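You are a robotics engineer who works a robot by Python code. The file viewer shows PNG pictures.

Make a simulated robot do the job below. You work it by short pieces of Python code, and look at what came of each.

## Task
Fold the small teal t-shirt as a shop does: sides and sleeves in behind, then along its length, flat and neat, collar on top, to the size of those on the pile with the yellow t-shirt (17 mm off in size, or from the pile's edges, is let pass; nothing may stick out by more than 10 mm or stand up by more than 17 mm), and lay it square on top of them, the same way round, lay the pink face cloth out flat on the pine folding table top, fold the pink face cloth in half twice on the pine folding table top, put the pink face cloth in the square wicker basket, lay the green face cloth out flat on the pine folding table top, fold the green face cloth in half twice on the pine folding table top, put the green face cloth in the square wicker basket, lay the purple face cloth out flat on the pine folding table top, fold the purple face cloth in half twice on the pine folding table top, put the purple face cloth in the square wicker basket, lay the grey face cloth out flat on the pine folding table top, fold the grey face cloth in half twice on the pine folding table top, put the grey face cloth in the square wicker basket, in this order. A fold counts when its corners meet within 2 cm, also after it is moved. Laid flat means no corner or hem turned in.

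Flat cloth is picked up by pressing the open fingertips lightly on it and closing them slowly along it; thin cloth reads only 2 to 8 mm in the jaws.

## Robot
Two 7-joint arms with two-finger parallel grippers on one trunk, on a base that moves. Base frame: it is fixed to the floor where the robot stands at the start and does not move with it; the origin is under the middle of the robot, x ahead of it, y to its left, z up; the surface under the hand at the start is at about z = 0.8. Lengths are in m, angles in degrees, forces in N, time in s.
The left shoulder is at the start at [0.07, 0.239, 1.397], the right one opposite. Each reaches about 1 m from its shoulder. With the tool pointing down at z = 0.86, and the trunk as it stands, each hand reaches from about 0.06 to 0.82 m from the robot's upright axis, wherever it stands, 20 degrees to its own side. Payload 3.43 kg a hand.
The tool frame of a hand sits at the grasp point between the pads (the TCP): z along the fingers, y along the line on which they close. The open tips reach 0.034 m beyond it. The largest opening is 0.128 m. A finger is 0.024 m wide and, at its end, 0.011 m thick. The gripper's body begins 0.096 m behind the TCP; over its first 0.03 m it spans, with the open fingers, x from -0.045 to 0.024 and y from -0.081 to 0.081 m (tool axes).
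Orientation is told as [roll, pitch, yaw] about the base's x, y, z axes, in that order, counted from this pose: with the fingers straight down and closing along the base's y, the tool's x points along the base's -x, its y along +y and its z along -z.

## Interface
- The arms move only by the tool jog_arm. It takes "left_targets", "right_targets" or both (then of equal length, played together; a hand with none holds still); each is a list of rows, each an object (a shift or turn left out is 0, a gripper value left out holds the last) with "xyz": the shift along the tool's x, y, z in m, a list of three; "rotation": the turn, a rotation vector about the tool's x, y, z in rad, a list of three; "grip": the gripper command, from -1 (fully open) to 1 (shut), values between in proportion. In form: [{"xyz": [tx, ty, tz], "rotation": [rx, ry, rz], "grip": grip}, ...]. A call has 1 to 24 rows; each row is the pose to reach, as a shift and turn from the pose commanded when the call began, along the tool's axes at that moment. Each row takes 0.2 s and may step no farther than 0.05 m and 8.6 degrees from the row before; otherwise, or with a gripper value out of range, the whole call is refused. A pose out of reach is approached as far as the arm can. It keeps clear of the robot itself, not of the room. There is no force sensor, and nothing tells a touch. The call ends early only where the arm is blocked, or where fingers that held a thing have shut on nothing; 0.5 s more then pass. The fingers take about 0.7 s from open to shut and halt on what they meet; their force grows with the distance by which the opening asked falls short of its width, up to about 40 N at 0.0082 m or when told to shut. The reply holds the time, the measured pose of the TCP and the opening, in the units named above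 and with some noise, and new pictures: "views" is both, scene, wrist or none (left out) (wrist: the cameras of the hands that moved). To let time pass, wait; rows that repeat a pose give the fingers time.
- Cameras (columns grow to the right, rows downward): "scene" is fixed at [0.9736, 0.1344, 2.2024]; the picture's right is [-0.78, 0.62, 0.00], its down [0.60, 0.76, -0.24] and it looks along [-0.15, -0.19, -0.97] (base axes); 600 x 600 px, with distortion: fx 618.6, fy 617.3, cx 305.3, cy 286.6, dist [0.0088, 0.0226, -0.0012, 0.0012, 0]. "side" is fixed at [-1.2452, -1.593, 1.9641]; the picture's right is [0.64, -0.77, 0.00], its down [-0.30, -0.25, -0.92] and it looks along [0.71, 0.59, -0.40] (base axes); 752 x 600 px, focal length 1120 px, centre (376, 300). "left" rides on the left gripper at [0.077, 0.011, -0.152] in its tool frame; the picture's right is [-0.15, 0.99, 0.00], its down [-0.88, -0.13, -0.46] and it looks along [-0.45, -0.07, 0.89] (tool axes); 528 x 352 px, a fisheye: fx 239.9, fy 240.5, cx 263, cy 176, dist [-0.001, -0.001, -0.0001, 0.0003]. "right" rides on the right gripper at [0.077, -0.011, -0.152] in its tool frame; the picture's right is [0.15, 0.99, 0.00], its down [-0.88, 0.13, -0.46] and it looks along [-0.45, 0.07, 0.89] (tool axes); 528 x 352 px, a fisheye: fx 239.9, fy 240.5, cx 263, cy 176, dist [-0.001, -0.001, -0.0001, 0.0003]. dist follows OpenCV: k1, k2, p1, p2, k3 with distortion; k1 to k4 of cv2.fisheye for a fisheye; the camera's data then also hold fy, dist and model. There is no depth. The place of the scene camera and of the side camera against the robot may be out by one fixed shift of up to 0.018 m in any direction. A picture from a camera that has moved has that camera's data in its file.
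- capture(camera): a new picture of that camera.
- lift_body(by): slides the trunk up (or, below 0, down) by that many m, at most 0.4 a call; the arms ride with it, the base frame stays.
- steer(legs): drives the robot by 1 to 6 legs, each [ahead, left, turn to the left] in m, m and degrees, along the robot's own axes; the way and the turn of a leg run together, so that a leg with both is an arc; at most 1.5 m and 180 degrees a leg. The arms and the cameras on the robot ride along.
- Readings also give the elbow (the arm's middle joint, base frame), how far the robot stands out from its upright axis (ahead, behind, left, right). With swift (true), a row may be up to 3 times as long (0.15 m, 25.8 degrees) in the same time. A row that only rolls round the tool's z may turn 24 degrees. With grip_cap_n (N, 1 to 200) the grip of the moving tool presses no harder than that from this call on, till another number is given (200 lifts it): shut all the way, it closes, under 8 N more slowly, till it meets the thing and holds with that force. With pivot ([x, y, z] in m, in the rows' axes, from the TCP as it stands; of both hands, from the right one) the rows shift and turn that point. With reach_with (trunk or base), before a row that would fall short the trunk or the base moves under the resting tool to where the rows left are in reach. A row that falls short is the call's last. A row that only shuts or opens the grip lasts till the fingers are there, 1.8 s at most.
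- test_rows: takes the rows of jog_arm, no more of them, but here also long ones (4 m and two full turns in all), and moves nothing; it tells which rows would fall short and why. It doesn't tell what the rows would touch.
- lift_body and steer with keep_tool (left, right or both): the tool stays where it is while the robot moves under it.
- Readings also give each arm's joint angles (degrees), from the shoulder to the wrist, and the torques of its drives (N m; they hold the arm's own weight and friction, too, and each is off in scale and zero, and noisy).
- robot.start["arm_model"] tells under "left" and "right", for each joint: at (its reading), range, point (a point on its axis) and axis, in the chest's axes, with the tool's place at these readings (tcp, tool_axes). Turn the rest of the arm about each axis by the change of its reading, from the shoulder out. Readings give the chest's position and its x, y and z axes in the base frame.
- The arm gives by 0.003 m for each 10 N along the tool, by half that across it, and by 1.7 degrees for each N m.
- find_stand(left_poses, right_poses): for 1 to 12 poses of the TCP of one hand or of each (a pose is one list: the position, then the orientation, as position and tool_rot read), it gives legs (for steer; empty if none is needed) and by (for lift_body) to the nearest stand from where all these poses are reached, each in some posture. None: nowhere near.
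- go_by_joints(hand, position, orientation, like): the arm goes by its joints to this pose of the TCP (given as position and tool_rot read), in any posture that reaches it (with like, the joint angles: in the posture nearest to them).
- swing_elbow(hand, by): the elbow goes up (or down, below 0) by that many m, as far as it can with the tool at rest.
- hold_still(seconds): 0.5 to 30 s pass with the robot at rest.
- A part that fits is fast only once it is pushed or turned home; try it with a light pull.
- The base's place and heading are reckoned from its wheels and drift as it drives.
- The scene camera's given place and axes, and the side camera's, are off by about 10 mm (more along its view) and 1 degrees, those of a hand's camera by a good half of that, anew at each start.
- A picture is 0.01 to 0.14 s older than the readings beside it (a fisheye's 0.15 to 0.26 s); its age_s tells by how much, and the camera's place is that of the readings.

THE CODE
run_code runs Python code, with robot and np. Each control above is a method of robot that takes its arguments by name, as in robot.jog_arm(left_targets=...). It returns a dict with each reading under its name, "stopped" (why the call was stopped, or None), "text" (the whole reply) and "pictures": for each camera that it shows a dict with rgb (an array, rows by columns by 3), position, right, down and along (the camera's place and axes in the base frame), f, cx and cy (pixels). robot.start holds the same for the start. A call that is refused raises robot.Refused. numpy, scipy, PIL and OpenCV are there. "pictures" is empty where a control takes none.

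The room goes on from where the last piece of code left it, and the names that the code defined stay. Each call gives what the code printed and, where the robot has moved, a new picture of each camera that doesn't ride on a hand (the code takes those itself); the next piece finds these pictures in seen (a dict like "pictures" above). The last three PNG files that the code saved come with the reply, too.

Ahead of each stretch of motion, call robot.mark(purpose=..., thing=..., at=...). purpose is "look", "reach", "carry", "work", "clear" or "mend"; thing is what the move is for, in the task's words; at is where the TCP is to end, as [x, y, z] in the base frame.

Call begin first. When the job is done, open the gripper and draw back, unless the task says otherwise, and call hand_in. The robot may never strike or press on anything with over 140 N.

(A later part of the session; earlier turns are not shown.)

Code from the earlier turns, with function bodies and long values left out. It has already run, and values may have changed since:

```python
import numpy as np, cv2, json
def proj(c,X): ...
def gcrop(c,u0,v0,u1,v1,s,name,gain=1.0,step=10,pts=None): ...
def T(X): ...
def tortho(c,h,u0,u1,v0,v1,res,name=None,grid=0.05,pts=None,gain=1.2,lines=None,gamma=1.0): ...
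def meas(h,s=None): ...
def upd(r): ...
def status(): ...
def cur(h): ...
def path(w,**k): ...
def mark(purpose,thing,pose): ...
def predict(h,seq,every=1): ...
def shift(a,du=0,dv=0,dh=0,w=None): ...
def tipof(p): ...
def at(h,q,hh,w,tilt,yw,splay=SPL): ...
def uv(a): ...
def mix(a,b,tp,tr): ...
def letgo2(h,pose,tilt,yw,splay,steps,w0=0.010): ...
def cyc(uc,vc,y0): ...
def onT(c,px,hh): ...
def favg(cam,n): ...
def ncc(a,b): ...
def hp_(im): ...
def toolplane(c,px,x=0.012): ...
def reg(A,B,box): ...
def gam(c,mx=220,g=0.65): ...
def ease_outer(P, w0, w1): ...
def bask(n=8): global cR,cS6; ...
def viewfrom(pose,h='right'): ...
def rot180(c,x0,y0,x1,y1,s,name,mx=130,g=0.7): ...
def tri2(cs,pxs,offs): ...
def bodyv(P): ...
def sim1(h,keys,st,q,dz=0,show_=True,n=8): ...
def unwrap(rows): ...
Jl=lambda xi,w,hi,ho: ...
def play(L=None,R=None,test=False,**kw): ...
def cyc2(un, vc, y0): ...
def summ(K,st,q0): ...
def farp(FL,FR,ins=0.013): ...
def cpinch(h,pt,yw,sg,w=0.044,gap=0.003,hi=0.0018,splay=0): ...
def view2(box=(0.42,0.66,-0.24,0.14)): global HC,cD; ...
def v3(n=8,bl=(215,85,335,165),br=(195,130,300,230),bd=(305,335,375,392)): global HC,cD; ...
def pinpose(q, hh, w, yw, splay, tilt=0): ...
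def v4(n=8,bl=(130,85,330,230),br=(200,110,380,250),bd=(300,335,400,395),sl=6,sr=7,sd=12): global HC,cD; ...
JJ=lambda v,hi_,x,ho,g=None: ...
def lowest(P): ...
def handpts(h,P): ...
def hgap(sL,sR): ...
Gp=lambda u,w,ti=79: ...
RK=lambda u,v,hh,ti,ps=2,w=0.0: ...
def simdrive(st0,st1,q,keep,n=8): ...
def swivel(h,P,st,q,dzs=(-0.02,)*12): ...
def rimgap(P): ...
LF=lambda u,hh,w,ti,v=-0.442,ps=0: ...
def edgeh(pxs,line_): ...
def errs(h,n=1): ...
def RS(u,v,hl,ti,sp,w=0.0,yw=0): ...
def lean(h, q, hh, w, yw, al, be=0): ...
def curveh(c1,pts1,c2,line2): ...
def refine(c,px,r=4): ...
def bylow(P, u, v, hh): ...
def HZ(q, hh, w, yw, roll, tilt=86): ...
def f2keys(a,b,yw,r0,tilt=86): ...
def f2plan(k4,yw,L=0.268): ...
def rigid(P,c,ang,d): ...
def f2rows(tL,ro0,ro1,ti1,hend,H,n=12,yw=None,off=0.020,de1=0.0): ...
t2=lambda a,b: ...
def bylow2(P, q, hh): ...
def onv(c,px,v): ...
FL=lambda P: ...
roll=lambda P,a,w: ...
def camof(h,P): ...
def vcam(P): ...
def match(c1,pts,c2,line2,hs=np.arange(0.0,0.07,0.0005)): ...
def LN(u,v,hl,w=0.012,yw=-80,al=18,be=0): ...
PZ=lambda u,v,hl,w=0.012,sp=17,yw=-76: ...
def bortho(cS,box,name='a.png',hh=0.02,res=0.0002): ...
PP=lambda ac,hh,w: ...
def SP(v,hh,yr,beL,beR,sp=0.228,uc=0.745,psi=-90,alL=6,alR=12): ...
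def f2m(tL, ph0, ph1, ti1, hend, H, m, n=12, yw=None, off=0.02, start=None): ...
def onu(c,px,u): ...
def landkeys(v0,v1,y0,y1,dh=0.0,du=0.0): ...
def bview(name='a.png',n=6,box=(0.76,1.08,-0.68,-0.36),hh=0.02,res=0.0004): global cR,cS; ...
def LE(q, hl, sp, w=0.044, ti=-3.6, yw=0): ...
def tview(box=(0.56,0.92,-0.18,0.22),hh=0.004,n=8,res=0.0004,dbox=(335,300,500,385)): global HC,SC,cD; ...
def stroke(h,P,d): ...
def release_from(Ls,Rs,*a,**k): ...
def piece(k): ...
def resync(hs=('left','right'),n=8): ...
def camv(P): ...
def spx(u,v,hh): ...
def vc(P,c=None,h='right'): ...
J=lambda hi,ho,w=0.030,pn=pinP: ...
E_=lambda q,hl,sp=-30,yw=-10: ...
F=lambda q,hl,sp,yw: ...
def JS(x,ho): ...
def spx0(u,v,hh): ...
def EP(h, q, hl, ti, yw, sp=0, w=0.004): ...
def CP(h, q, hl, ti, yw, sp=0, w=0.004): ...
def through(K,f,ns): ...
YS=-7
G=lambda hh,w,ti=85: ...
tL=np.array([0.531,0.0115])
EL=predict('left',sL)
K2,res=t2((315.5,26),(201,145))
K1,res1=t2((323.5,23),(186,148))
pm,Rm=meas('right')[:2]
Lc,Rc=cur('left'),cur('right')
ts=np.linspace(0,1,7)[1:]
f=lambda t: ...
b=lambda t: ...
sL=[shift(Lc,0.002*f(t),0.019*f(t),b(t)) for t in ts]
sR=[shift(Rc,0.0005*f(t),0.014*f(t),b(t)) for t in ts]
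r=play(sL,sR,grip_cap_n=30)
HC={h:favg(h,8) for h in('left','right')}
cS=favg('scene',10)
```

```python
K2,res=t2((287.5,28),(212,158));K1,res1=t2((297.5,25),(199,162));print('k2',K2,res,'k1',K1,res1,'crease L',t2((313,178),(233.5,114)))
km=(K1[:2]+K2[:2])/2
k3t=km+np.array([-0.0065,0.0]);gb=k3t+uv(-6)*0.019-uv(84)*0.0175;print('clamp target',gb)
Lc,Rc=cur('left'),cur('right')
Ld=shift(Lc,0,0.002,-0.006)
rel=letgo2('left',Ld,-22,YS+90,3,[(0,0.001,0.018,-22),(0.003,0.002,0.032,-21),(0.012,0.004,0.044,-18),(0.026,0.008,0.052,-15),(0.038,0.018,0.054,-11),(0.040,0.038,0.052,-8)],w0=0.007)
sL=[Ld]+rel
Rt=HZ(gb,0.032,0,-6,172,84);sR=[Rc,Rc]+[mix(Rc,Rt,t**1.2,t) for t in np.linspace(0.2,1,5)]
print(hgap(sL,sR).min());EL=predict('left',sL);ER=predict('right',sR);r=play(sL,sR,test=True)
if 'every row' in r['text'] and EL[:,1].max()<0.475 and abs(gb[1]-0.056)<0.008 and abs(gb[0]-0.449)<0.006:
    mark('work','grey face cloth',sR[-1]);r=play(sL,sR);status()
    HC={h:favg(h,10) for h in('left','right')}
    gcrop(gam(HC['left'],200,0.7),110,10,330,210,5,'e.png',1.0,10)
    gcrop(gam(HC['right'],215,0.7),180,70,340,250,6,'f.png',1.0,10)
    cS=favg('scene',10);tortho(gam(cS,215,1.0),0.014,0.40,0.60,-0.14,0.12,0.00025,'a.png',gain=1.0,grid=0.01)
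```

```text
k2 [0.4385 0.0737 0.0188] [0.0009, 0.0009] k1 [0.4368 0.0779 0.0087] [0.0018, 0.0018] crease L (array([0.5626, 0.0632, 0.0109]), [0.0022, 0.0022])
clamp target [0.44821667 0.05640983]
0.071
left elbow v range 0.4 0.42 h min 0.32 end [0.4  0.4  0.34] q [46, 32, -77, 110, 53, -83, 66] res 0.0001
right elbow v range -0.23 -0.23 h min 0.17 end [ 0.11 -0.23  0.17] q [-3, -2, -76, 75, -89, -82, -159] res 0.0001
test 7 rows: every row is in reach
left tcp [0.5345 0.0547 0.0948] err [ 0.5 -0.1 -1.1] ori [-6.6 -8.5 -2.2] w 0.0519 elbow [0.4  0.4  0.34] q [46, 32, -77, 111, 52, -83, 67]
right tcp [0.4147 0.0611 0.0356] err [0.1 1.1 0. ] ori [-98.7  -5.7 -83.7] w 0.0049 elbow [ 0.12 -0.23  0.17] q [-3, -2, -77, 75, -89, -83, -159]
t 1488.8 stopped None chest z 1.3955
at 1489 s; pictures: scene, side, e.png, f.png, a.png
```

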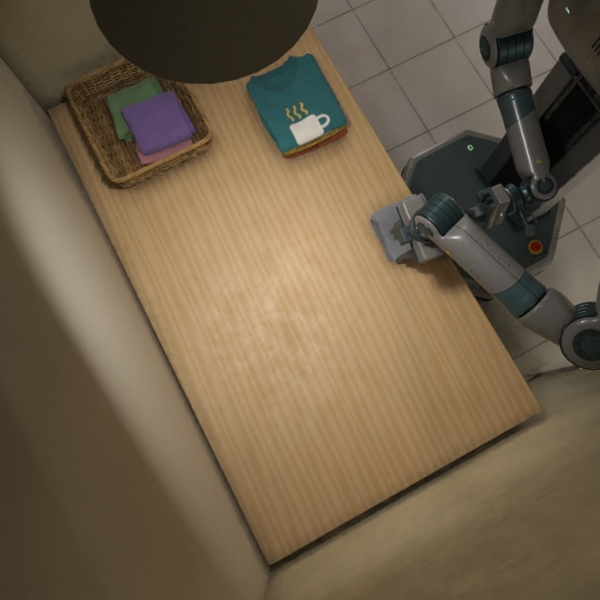

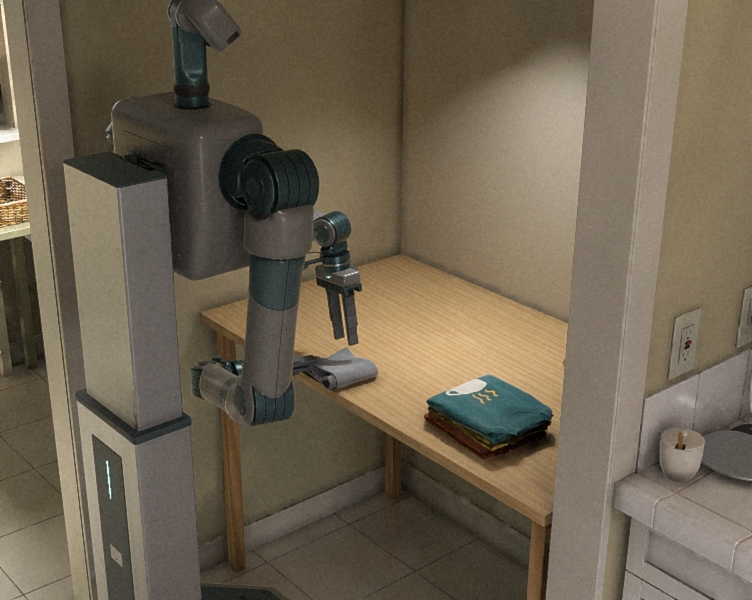

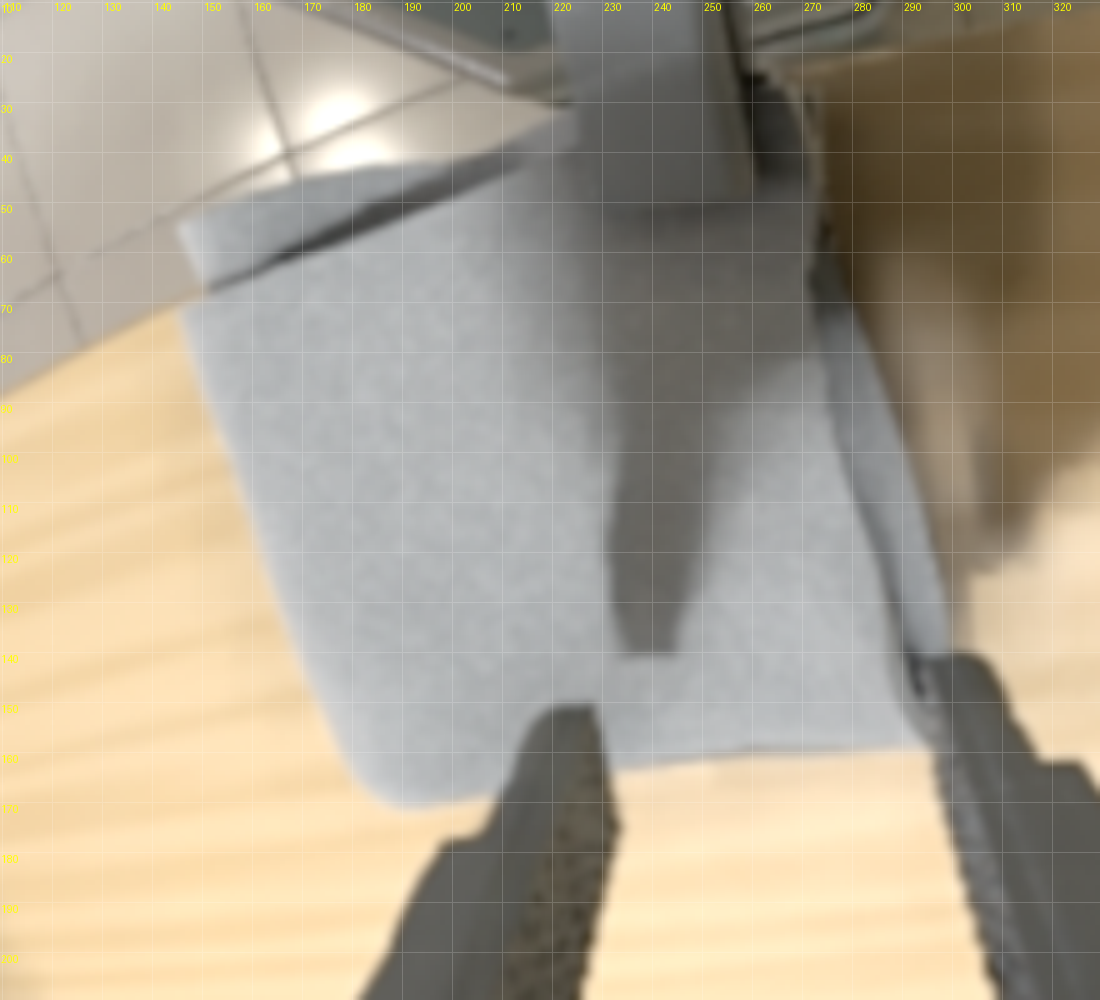

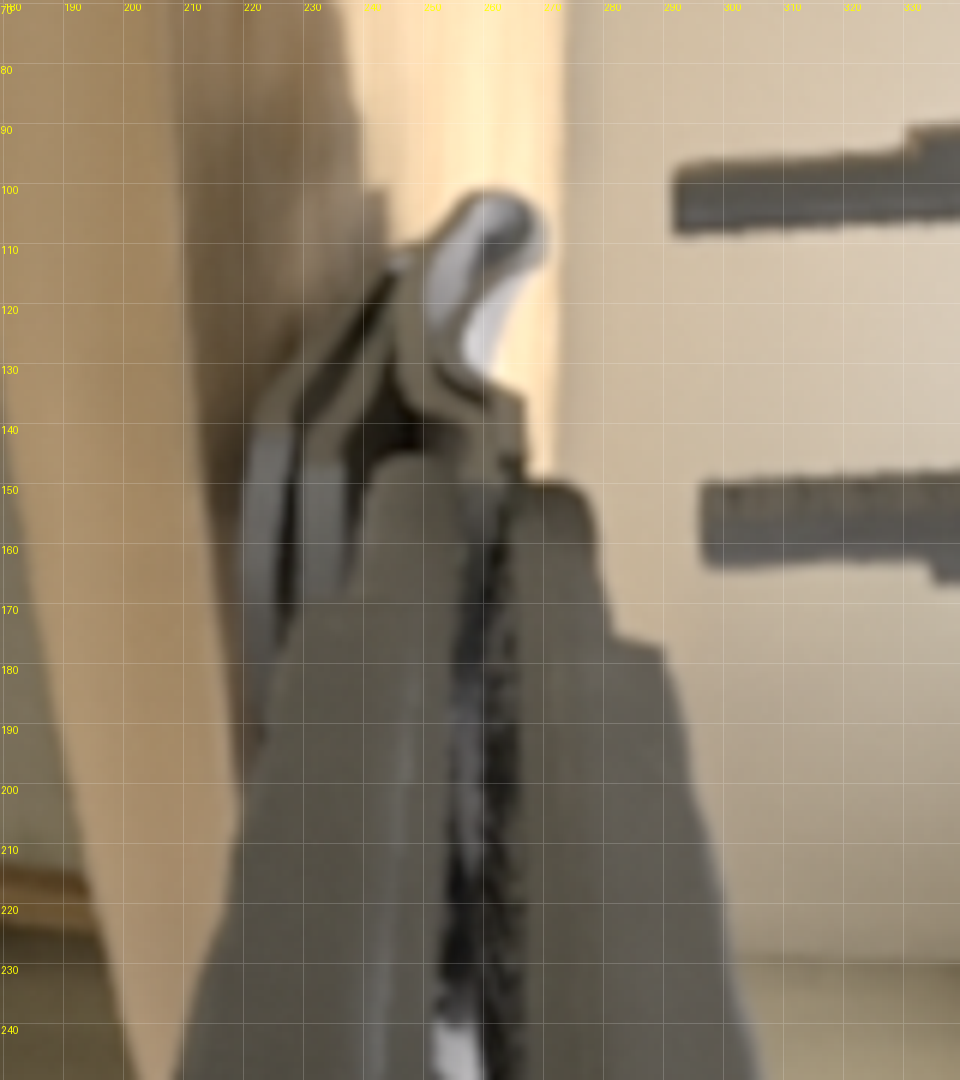

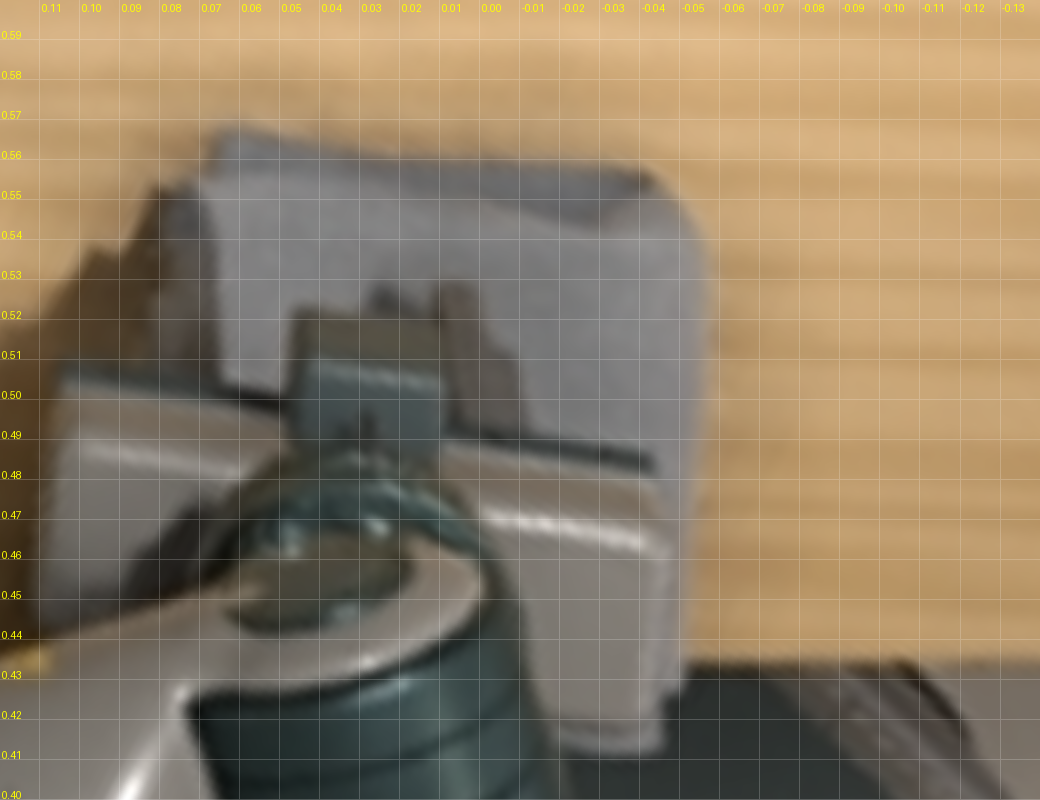

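```python
print('upper crease',t2((296,158),(262,101)),'lower',[onT(HC['right'],(246,111),h_).round(4) for h_ in(0.008,0.012)])
print('k3',t2((265,24),(257,153)),'k2',[onT(HC['right'],(233,146.5),h_).round(4) for h_ in(0.011,0.014,0.017)],'k1',t2((273,27),(224.5,141.5)))
pm,Rm=meas('right')[:2]
for x in (0.016,0.019):
  for z in (0.024,0.018,0.014,0.008):
    X=pm+Rm@np.array([x,0.0,z]);print(x,z,T(X).round(4),proj(HC['left'],X[None])[0].round(1),proj(HC['right'],X[None])[0].round(1))
gcrop(gam(HC['left'],120,0.7),240,12,290,62,18,'e.png',1.0,5)
gcrop(gam(HC['right'],150,0.7),215,120,275,175,16,'f.png',1.0,5)
```

```text
upper crease (array([0.561 , 0.0728, 0.0234]), [0.0017, 0.0017]) lower [array([0.5383, 0.0686, 0.008 ]), array([0.5158, 0.0757, 0.012 ])]
k3 (array([0.4325, 0.0739, 0.0338]), [0.0021, 0.0021]) k2 [array([0.4566, 0.0639, 0.011 ]), array([0.4443, 0.07  , 0.014 ]), array([0.4321, 0.076 , 0.017 ])] k1 (array([0.4352, 0.0789, 0.0102]), [0.0006, 0.0006])
0.016 0.024 [0.4403 0.0744 0.0352] [265.4  32.2] [260.1 144.8]
0.016 0.018 [0.4343 0.075  0.0359] [264.   25.2] [260.  147.6]
0.016 0.014 [0.4304 0.0754 0.0363] [263.1  20.4] [260.  149.7]
0.016 0.008 [0.4245 0.076  0.037 ] [261.7  13.3] [259.9 152.9]
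0.019 0.024 [0.4406 0.0774 0.0356] [269.1  31.7] [260.7 140.9]
0.019 0.018 [0.4347 0.078  0.0363] [267.7  24.5] [260.7 143.6]
0.019 0.014 [0.4307 0.0784 0.0367] [266.8  19.8] [260.7 145.6]
0.019 0.008 [0.4248 0.079  0.0374] [265.4  12.7] [260.6 148.7]
at 1489 s; pictures: e.png, f.png
```

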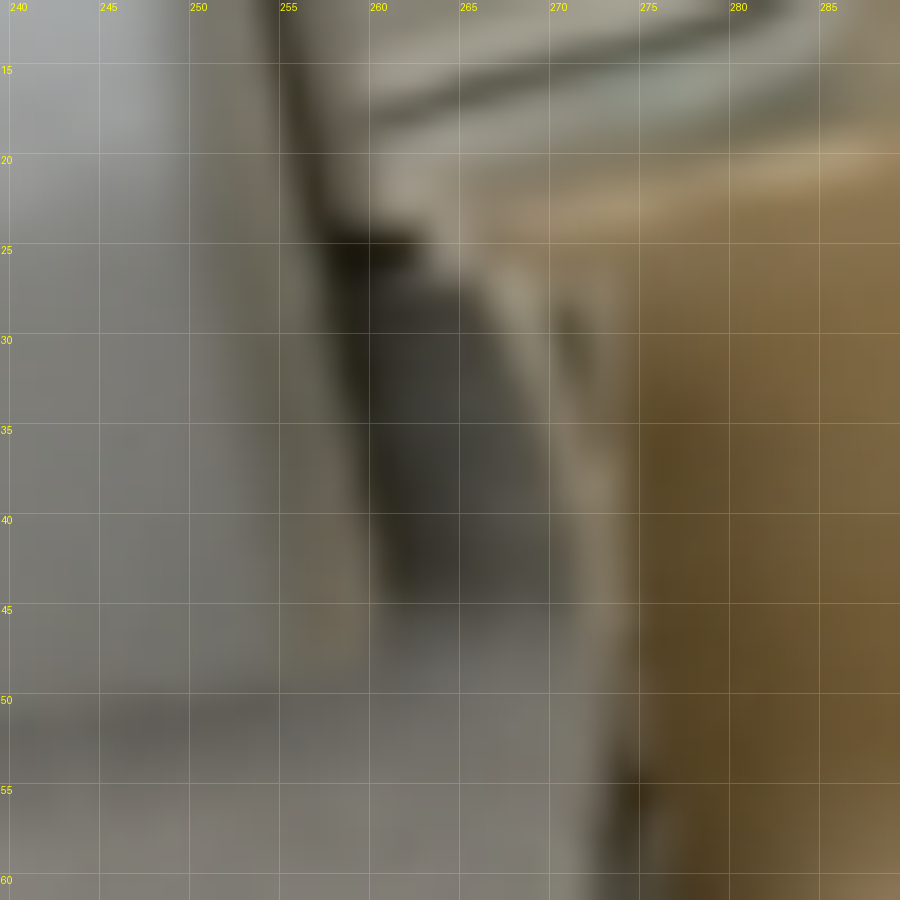

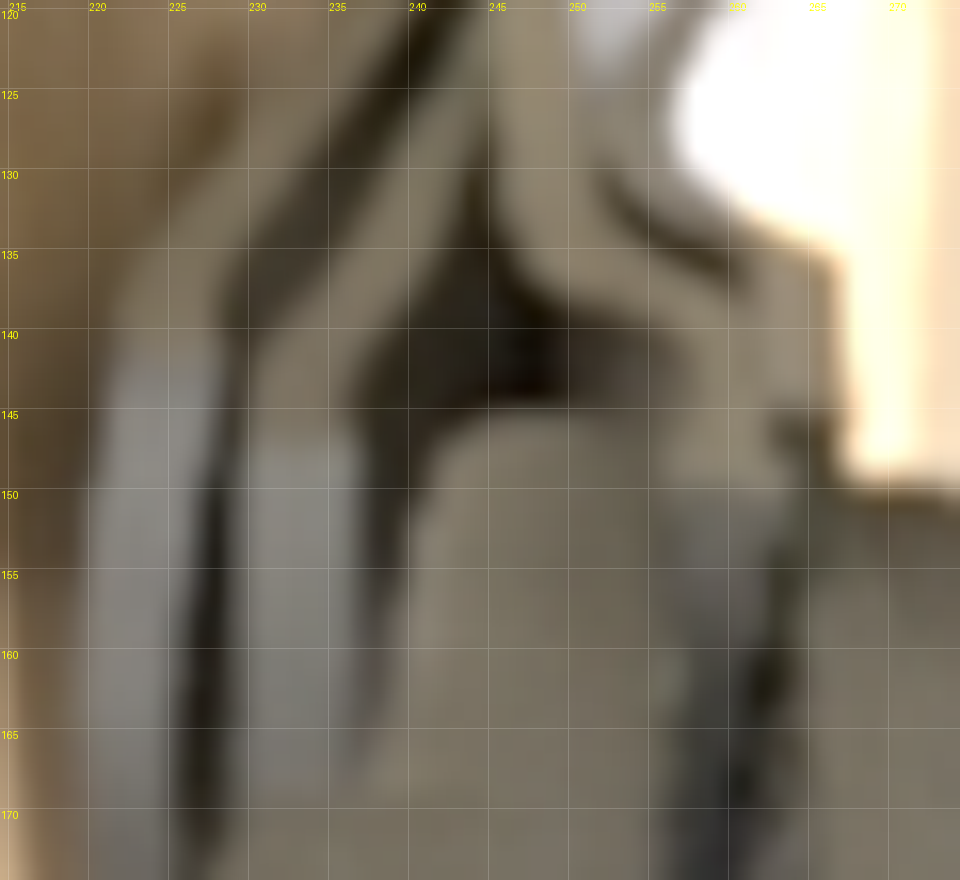

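```python
e1=uv(-6);e2=uv(84)
pc_=np.array([0.512,0.015])
PIN=at('left',pc_,0.0155,0.052,0,85,3)
sL=path([cur('left'),shift(PIN,dh=0.022),PIN],step=0.014)
q0_=tipof(cur('right'))[:2];q=q0_+np.array([-0.002,0.0])
sR=[HZ(q0_+(q-q0_)*min(1,(i+1)/2),0.032,0,-6,172,84) for i in range(len(sL)-2)]+[HZ(q,0.030,0,-6,174,84),HZ(q,0.028,0,-6,176,84)]
sR+=[HZ(q,0.031,0.012,-6,178,84),HZ(q-0.002*e1,0.034,0.018,-6,179,84),HZ(q-0.012*e1,0.0345,0.020,-6,180,84),HZ(q-0.028*e1,0.034,0.022,-6,180,84),HZ(q-0.048*e1,0.031,0.03,-5,177,83),HZ((0.375,0.053),0.024,0.04,-4,170,81)]
n1=len(sR);sL=sL+[PIN]*(n1-1-len(sL))+[shift(PIN,dh=0.006),shift(PIN,dh=0.016),shift(PIN,dh=0.026)]
q2=np.array([0.368,0.037])
sR+=[HZ(q2,0.0115,0.064,-2,163,79)]+[HZ(q2,0.0115,0.064,-2,ro,79) for ro in np.linspace(163,0,8)[1:]]
print(len(sL),len(sR),hgap(sL,sR).min());predict('right',sR);EL=predict('left',sL);r=play(sL,sR,test=True)
if 'every row' in r['text']:
    mark('clear','grey face cloth',sR[-1]);r=play(sL,sR);r=robot.hold_still(seconds=0.6);upd(r);status()
    HC={h:favg(h,10) for h in('left','right')}
    gcrop(gam(HC['left'],200,0.7),140,10,360,210,5,'e.png',1.0,10)
    gcrop(gam(HC['right'],215,0.7),190,50,310,230,6,'f.png',1.0,10)
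    cS=favg('scene',10);tortho(gam(cS,215,1.0),0.014,0.40,0.60,-0.14,0.12,0.00025,'a.png',gain=1.0,grid=0.01)
```

```text
15 21 0.053
right elbow v range -0.27 -0.23 h min 0.17 end [ 0.06 -0.27  0.17] q [-9, 3, -79, 81, -89, -82, 12] res 0.0001
left elbow v range 0.34 0.4 h min 0.31 end [0.42 0.34 0.32] q [46, 23, -82, 108, 46, -92, 75] res 0.0002
test 21 rows: every row is in reach
left tcp [0.5106 0.0147 0.0747] err [ 0.3 -0.5 -0.8] ori [-5.2 -0.6 -3. ] w 0.0519 elbow [0.42 0.35 0.32] q [46, 24, -82, 109, 46, -91, 75]
right tcp [0.3341 0.0387 0.0184] err [-0.6  0.5  0.4] ori [ 89.6  -1.8 -79.2] w 0.0638 elbow [ 0.06 -0.27  0.17] q [-10, 3, -80, 81, -90, -82, 13]
t 1494.1 stopped None chest z 1.3964
at 1494 s; pictures: scene, side, e.png, f.png, a.png
```

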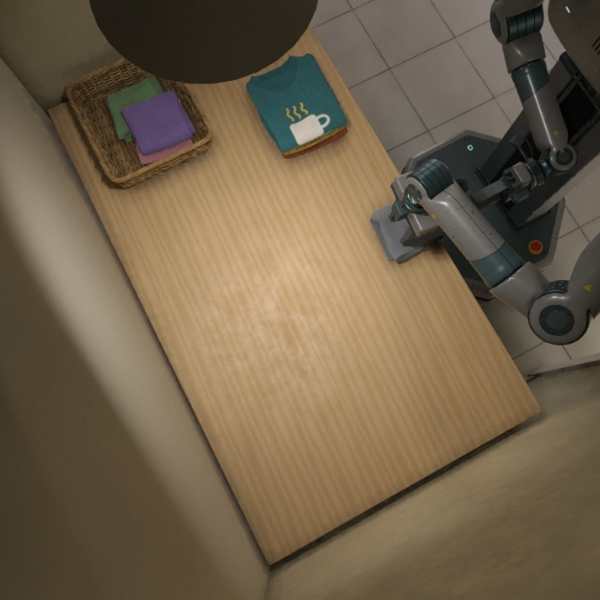

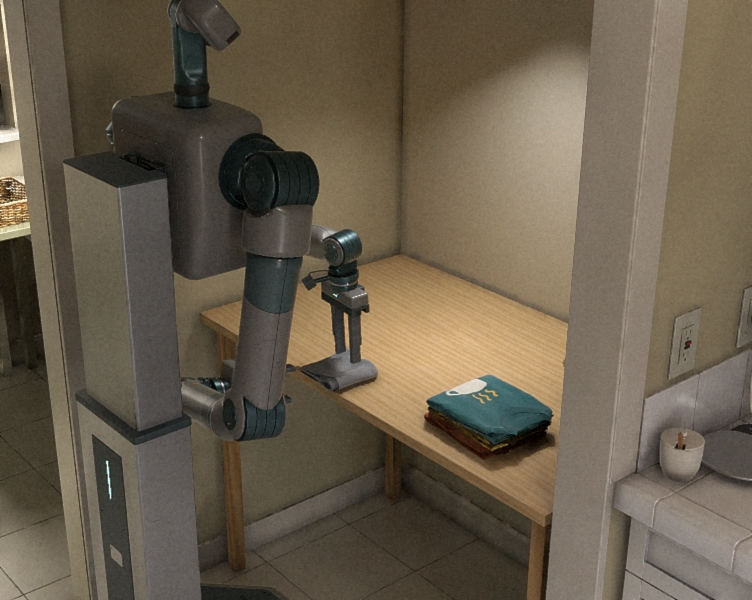

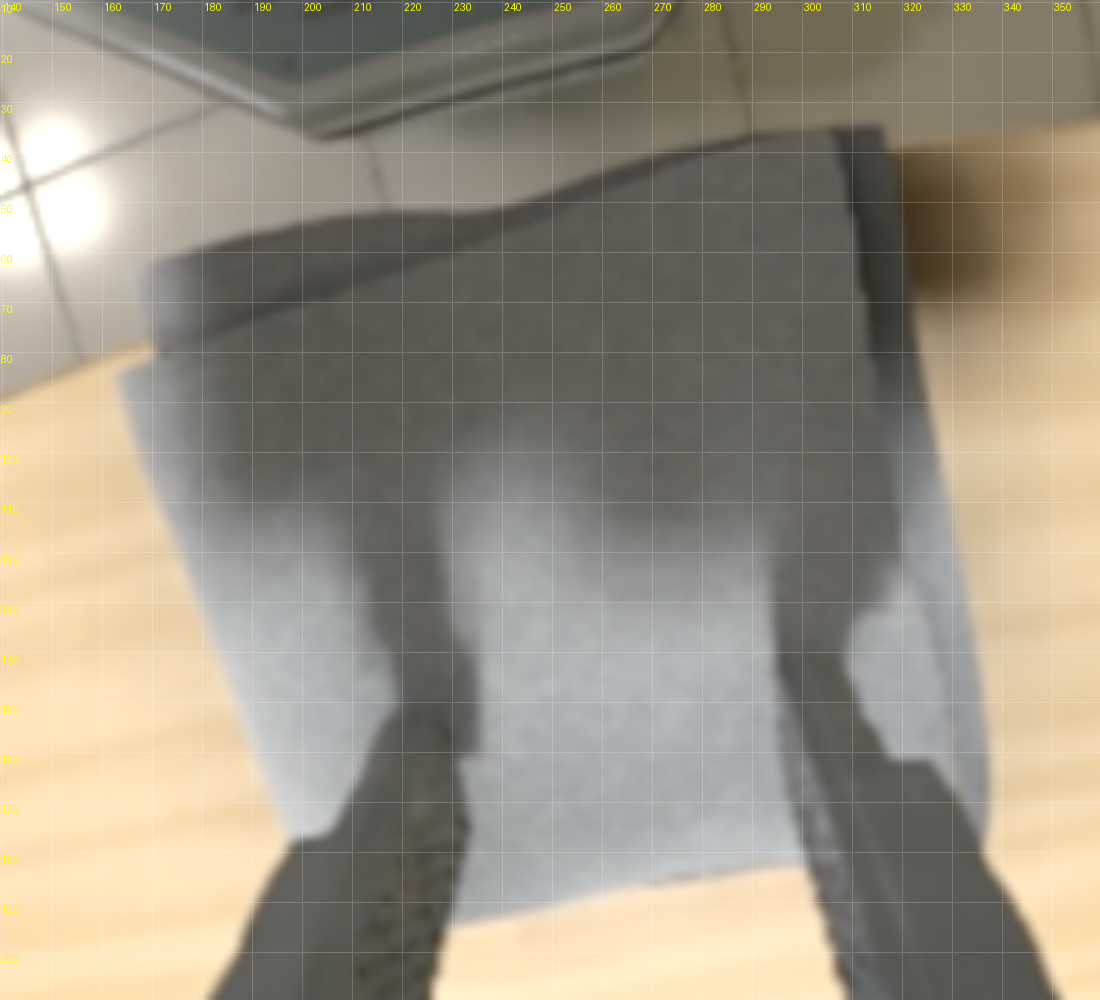

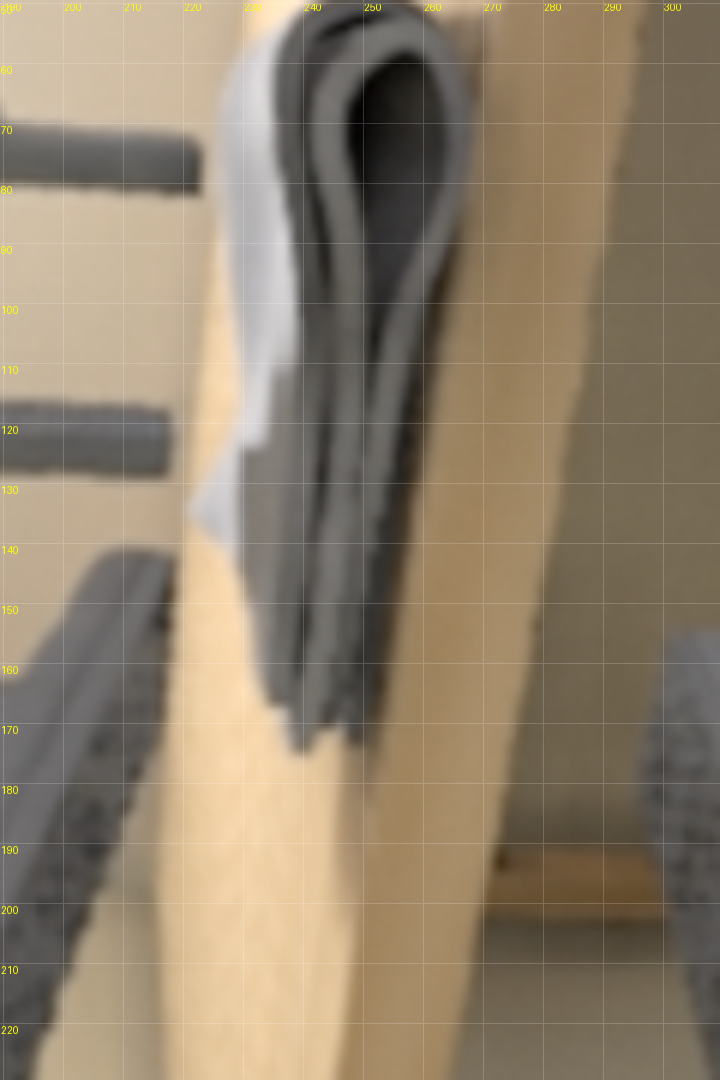

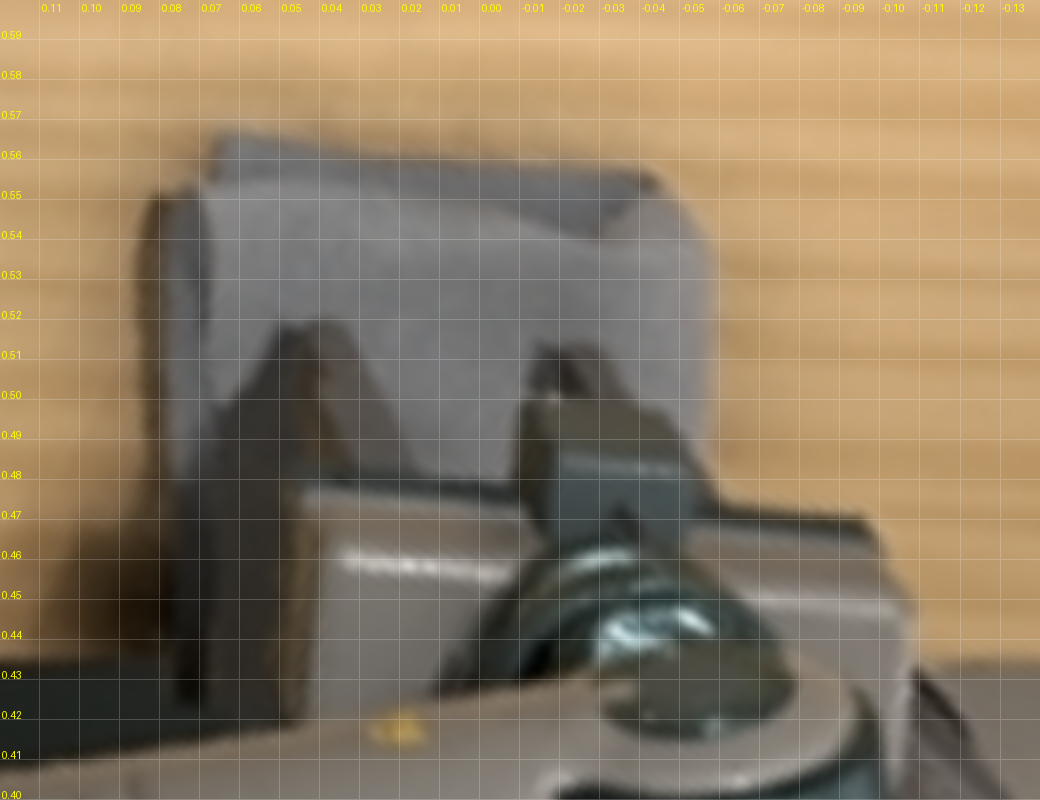

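```python
print('k4',t2((307,35.5),(236,167)),'k3',t2((316,34.5),(240,175)))
print('k2',[onT(HC['right'],(245,171),h_).round(4) for h_ in(0.008,0.010,0.012)],'k1',[onT(HC['right'],(249,173.5),h_).round(4) for h_ in(0.003,0.005,0.007)])
for nm,px,hh in (('tube near inner',(166,63),0.018),('tube near outer',(163,84),0.018),('outer hem',(260,47),0.02),('outer hem',(220,63),0.022),('inner hem',(260,44),0.012),('inner hem',(220,52),0.012),('table',(160,81),0.0013),('table',(325,39),0.0013)): print(nm,onT(HC['left'],px,hh).round(4))
gcrop(gam(HC['right'],170,0.7),220,145,270,190,18,'f.png',1.0,5)
```

```text
k4 (array([0.426 , 0.0695, 0.0196]), [0.0012, 0.0012]) k3 (array([0.4262, 0.0784, 0.0142]), [0.0009, 0.0009])
k2 [array([0.4328, 0.0754, 0.008 ]), array([0.422 , 0.0704, 0.01  ]), array([0.4111, 0.0654, 0.012 ])] k1 [array([0.4335, 0.0786, 0.003 ]), array([0.4237, 0.0739, 0.005 ]), array([0.414 , 0.0693, 0.007 ])]
tube near inner [ 0.4163 -0.0463  0.018 ]
tube near outer [ 0.4327 -0.0552  0.018 ]
outer hem [0.4272 0.0324 0.02  ]
outer hem [ 0.4314 -0.0012  0.022 ]
inner hem [0.4247 0.0329 0.012 ]
inner hem [ 0.4224 -0.0005  0.012 ]
table [ 0.4293 -0.0647  0.0013]
table [0.4309 0.0892 0.0013]
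at 1494 s; pictures: f.png
```

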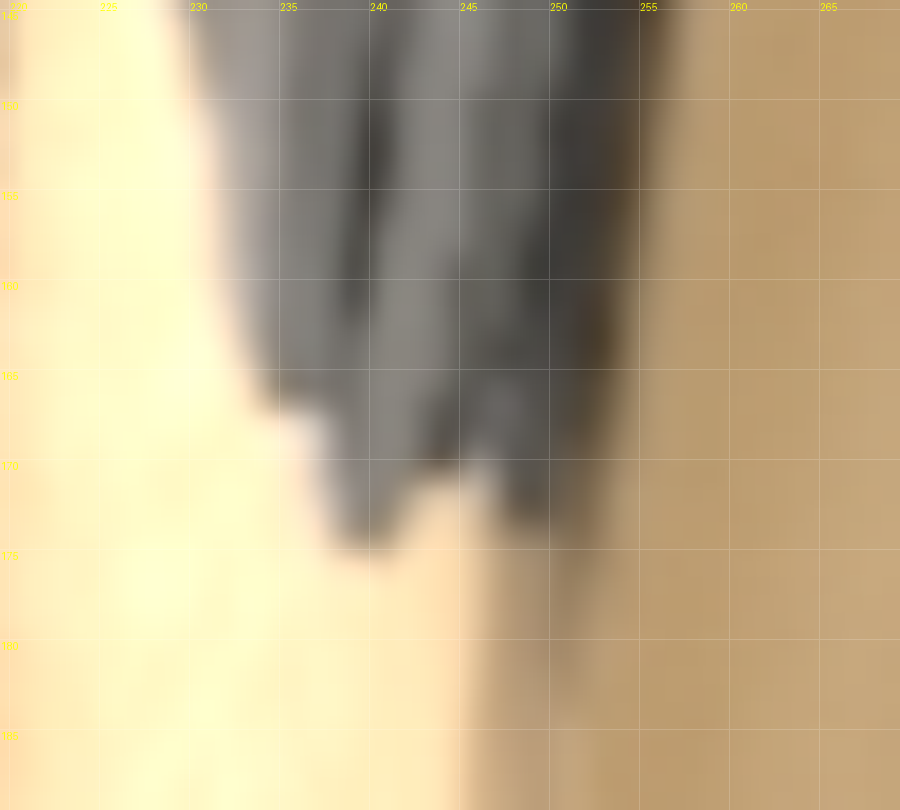

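```python
P1=shift(PIN,0,0.005);pc2=pc_+np.array([0,0.005])
sL=[shift(PIN,dh=0.013),shift(PIN,0,0.0028,0.0055),P1]+[rigid(P1,pc2,3*t,(-0.028*t,0.011*t)) for t in (0.1,0.3,0.52,0.74,0.91,1.0)]
mark('work','grey face cloth',sL[-1]);r=play(sL,None);status()
HC={h:favg(h,10) for h in('left','right')}
gcrop(gam(HC['left'],200,0.7),140,10,360,210,5,'e.png',1.0,10)
gcrop(gam(HC['right'],215,0.7),200,40,320,230,6,'f.png',1.0,10)
```

```text
left tcp [0.4842 0.03   0.0513] err [ 2.  -1.   1.8] ori [-2.  -0.5 -3.2] w 0.0519 elbow [0.39 0.36 0.3 ] q [42, 26, -82, 111, 42, -90, 79]
right tcp [0.3342 0.0386 0.0183] err [-0.4  0.4  0.3] ori [ 89.6  -1.8 -79.2] w 0.0638 elbow [ 0.06 -0.27  0.17] q [-10, 3, -80, 81, -90, -82, 13]
t 1496.3 stopped None chest z 1.3964
at 1496 s; pictures: scene, side, e.png, f.png
```

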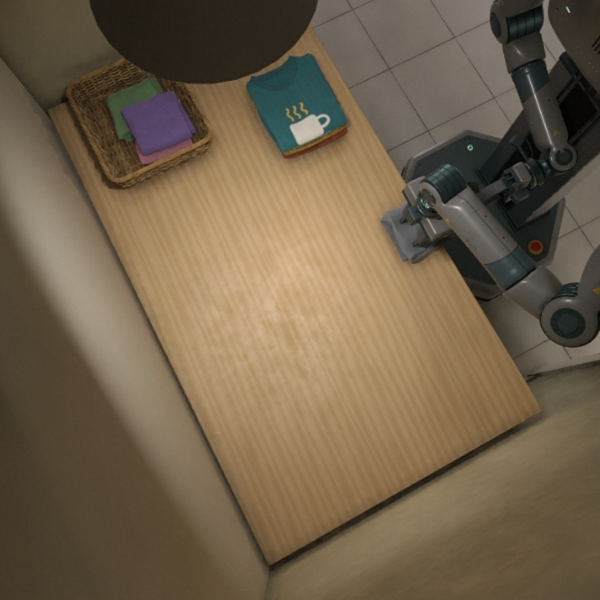

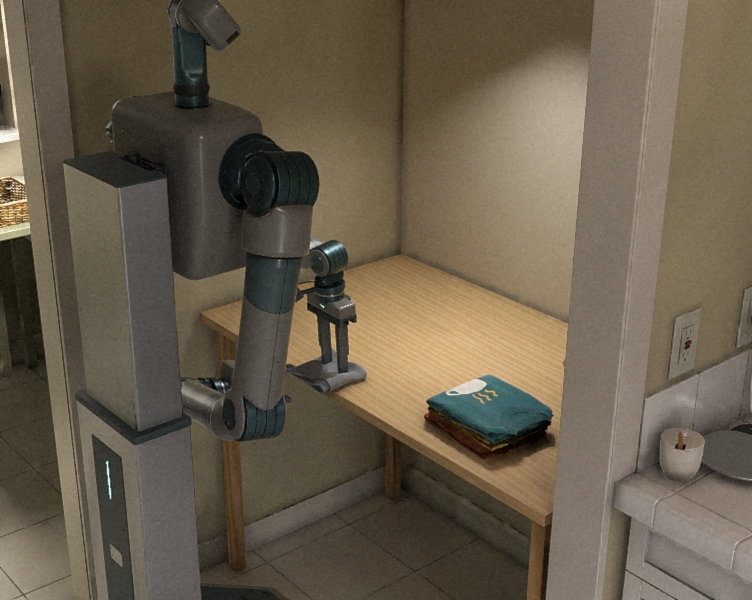

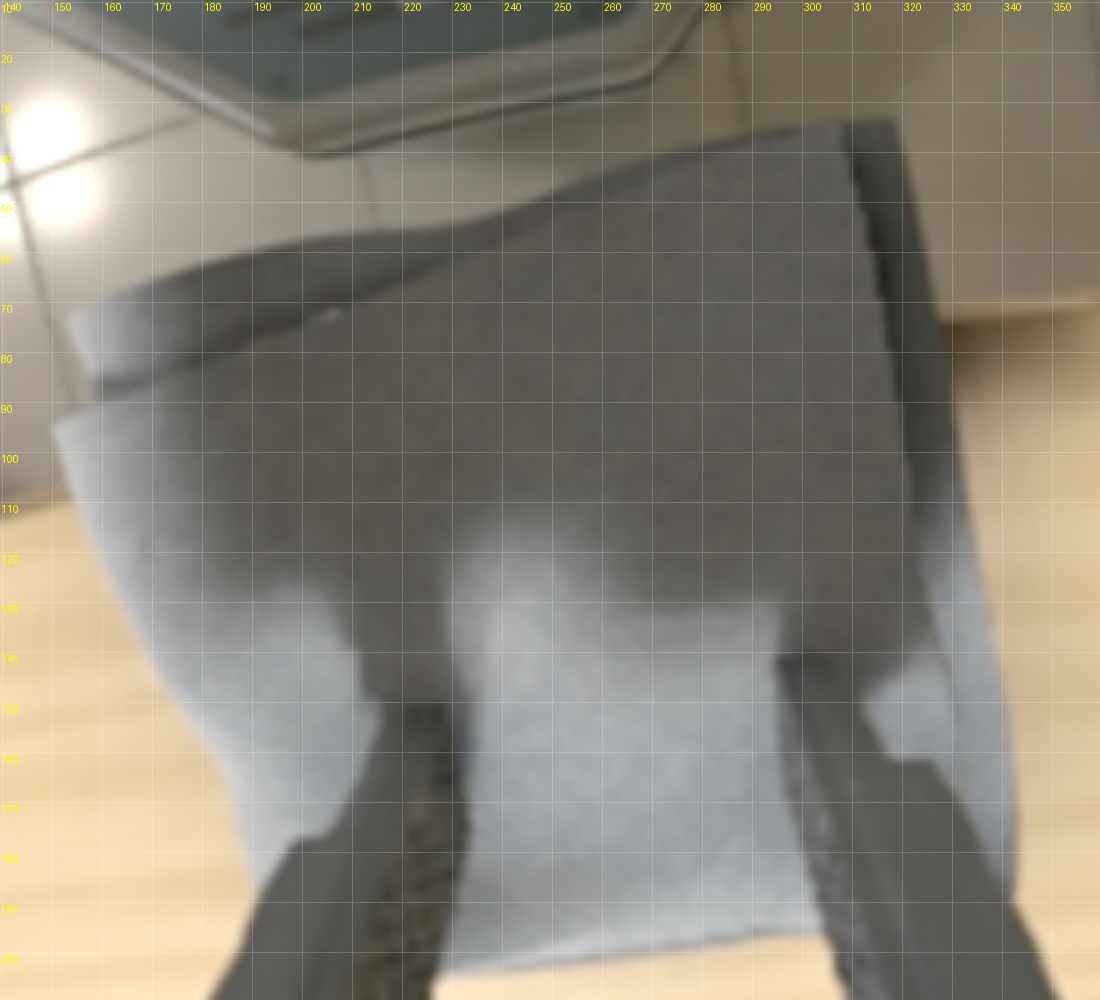

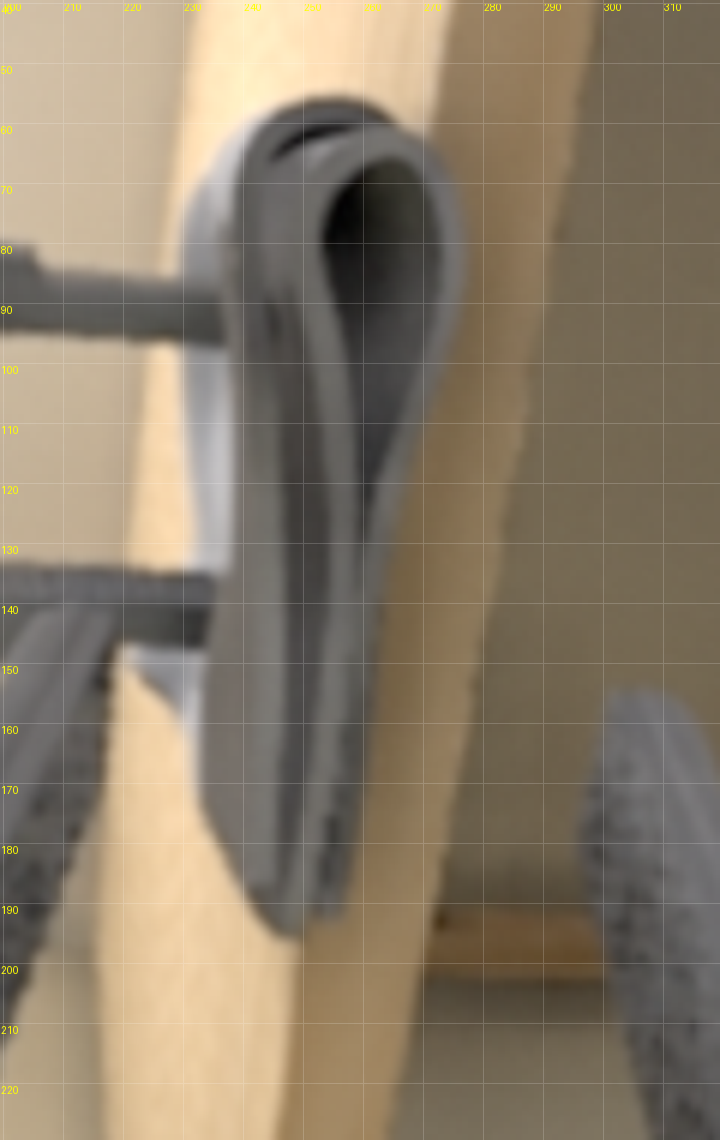

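```python
print('k4',t2((309,34),(243,187)),'k3',t2((318.5,33),(248,196)))
print('k1',[onT(HC['right'],(255,192.5),h_).round(4) for h_ in(-0.002,0.0,0.002)],'k2',[onT(HC['right'],(251.5,192),h_).round(4) for h_ in(0.003,0.005)])
for nm,px,hh in (('outer hem',(260,45),0.016),('inner hem',(230,55),0.010),('tube',(152,95),0.018),('table',(335,73),0.0013)): print(nm,onT(HC['left'],px,hh).round(4))
gcrop(gam(HC['right'],150,0.7),225,165,270,205,20,'f.png',1.0,5)
```

```text
k4 (array([0.3967, 0.0779, 0.0147]), [0.0019, 0.0019]) k3 (array([0.3963, 0.0869, 0.0086]), [0.0013, 0.0013])
k1 [array([ 0.4122,  0.0903, -0.002 ]), array([0.4042, 0.0857, 0.    ]), array([0.3961, 0.081 , 0.002 ])] k2 [array([0.4073, 0.087 , 0.003 ]), array([0.3986, 0.0821, 0.005 ])]
outer hem [0.3987 0.0438 0.016 ]
inner hem [0.4016 0.0207 0.01  ]
tube [ 0.4149 -0.0452  0.018 ]
table [0.4291 0.0987 0.0013]
at 1496 s; pictures: f.png
```

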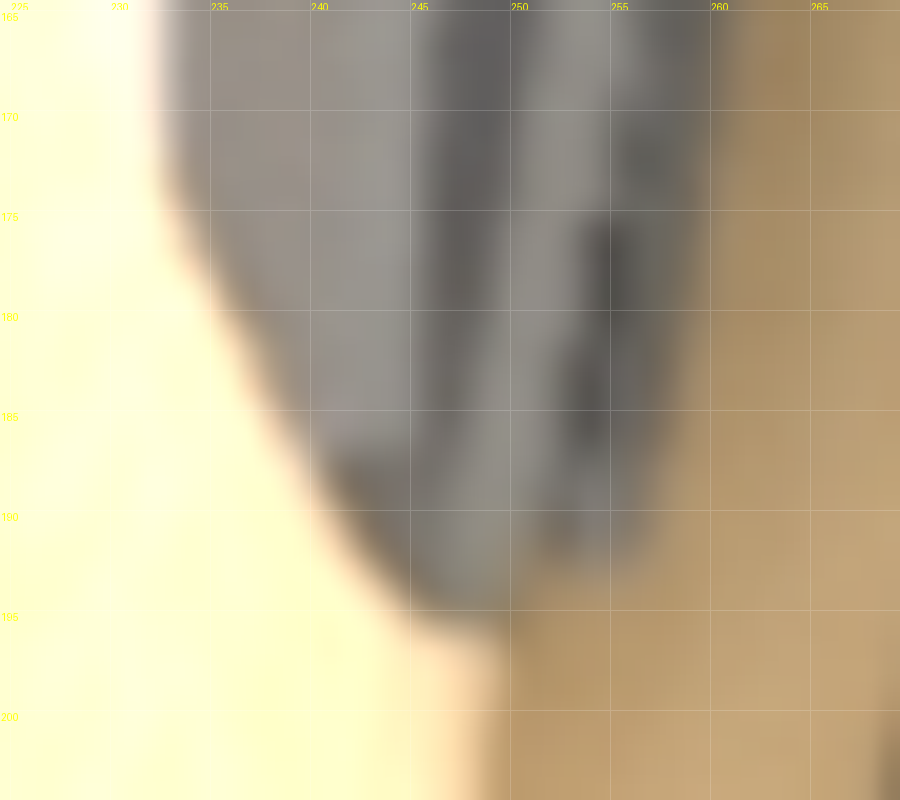

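```python
vj=0.042;ps=-1
sR=path([cur('right'),RK(0.383,vj-0.001,0.010,79,ps,0.064),RK(0.4232,vj,0.008,79,ps,0.058)],step=0.02)
sR+=[RK(0.4232,vj,0.0085,79,ps,w) for w in (0.044,0.031,0.021,0.014,0.0,0.0)]
predict('right',sR);print(hgap([cur('left')],sR).min())
mark('reach','grey face cloth',sR[-1]);r=play(None,sR,grip_cap_n=20);status()
HC={h:favg(h,6) for h in('left','right')}
gcrop(gam(HC['left'],200,0.7),140,10,360,210,5,'e.png',1.0,10)
gcrop(gam(HC['right'],215,0.7),200,30,320,230,5,'f.png',1.0,10)
P0=cur('left')
LP=at('left',(0.60,0.20),0.10,0.044,16,20,-4)
sL=path([P0,shift(P0,dh=0.02),at('left',(0.505,0.07),0.075,0.05,3,76,0),at('left',(0.55,0.165),0.11,0.046,10,48,-3),LP],step=0.035)
K=[(0.428,vj,0.033,69),(0.46,vj-0.015,0.077,55),(0.54,vj-0.08,0.135,42),(0.66,-0.15,0.19,35)]
sR=[cur('right')]*5+path([cur('right')]+[RK(*k,ps) for k in K],step=0.028,ang=6)
print(len(sL),len(sR),hgap(sL,sR).min());EL=predict('left',sL);ER=predict('right',sR);print(ER[5::2].round(2).tolist());r=play(sL,sR,test=True)
```

```text
right elbow v range -0.27 -0.27 h min 0.17 end [ 0.1  -0.27  0.17] q [-5, 3, -77, 80, -86, -77, 12] res 0.0001
0.04
left tcp [0.4835 0.0302 0.0512] err [ 1.2 -0.9  1.7] ori [-2.  -0.5 -3.1] w 0.0519 elbow [0.39 0.36 0.3 ] q [42, 26, -82, 111, 42, -90, 79]
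right tcp [0.3903 0.0435 0.0156] err [0.5 1.  0.6] ori [ 89.9  -0.9 -79.3] w 0.0107 elbow [ 0.1  -0.27  0.17] q [-5, 3, -78, 80, -86, -78, 12]
t 1500.5 stopped None chest z 1.3956
12 21 0.049
left elbow v range 0.36 0.46 h min 0.31 end [0.42 0.46 0.44] q [63, 42, -94, 113, 47, -84, 8] res 0.0
right elbow v range -0.32 -0.27 h min 0.17 end [ 0.3  -0.32  0.21] q [20, 8, -30, 121, -2, -104, -58] res 0.0001
[[0.1, -0.27, 0.17], [0.09, -0.28, 0.17], [0.11, -0.28, 0.17], [0.14, -0.27, 0.17], [0.18, -0.28, 0.17], [0.22, -0.29, 0.18], [0.25, -0.3, 0.19], [0.29, -0.32, 0.2]]
test 21 rows: every row is in reach
at 1501 s; pictures: scene, side, e.png, f.png
```

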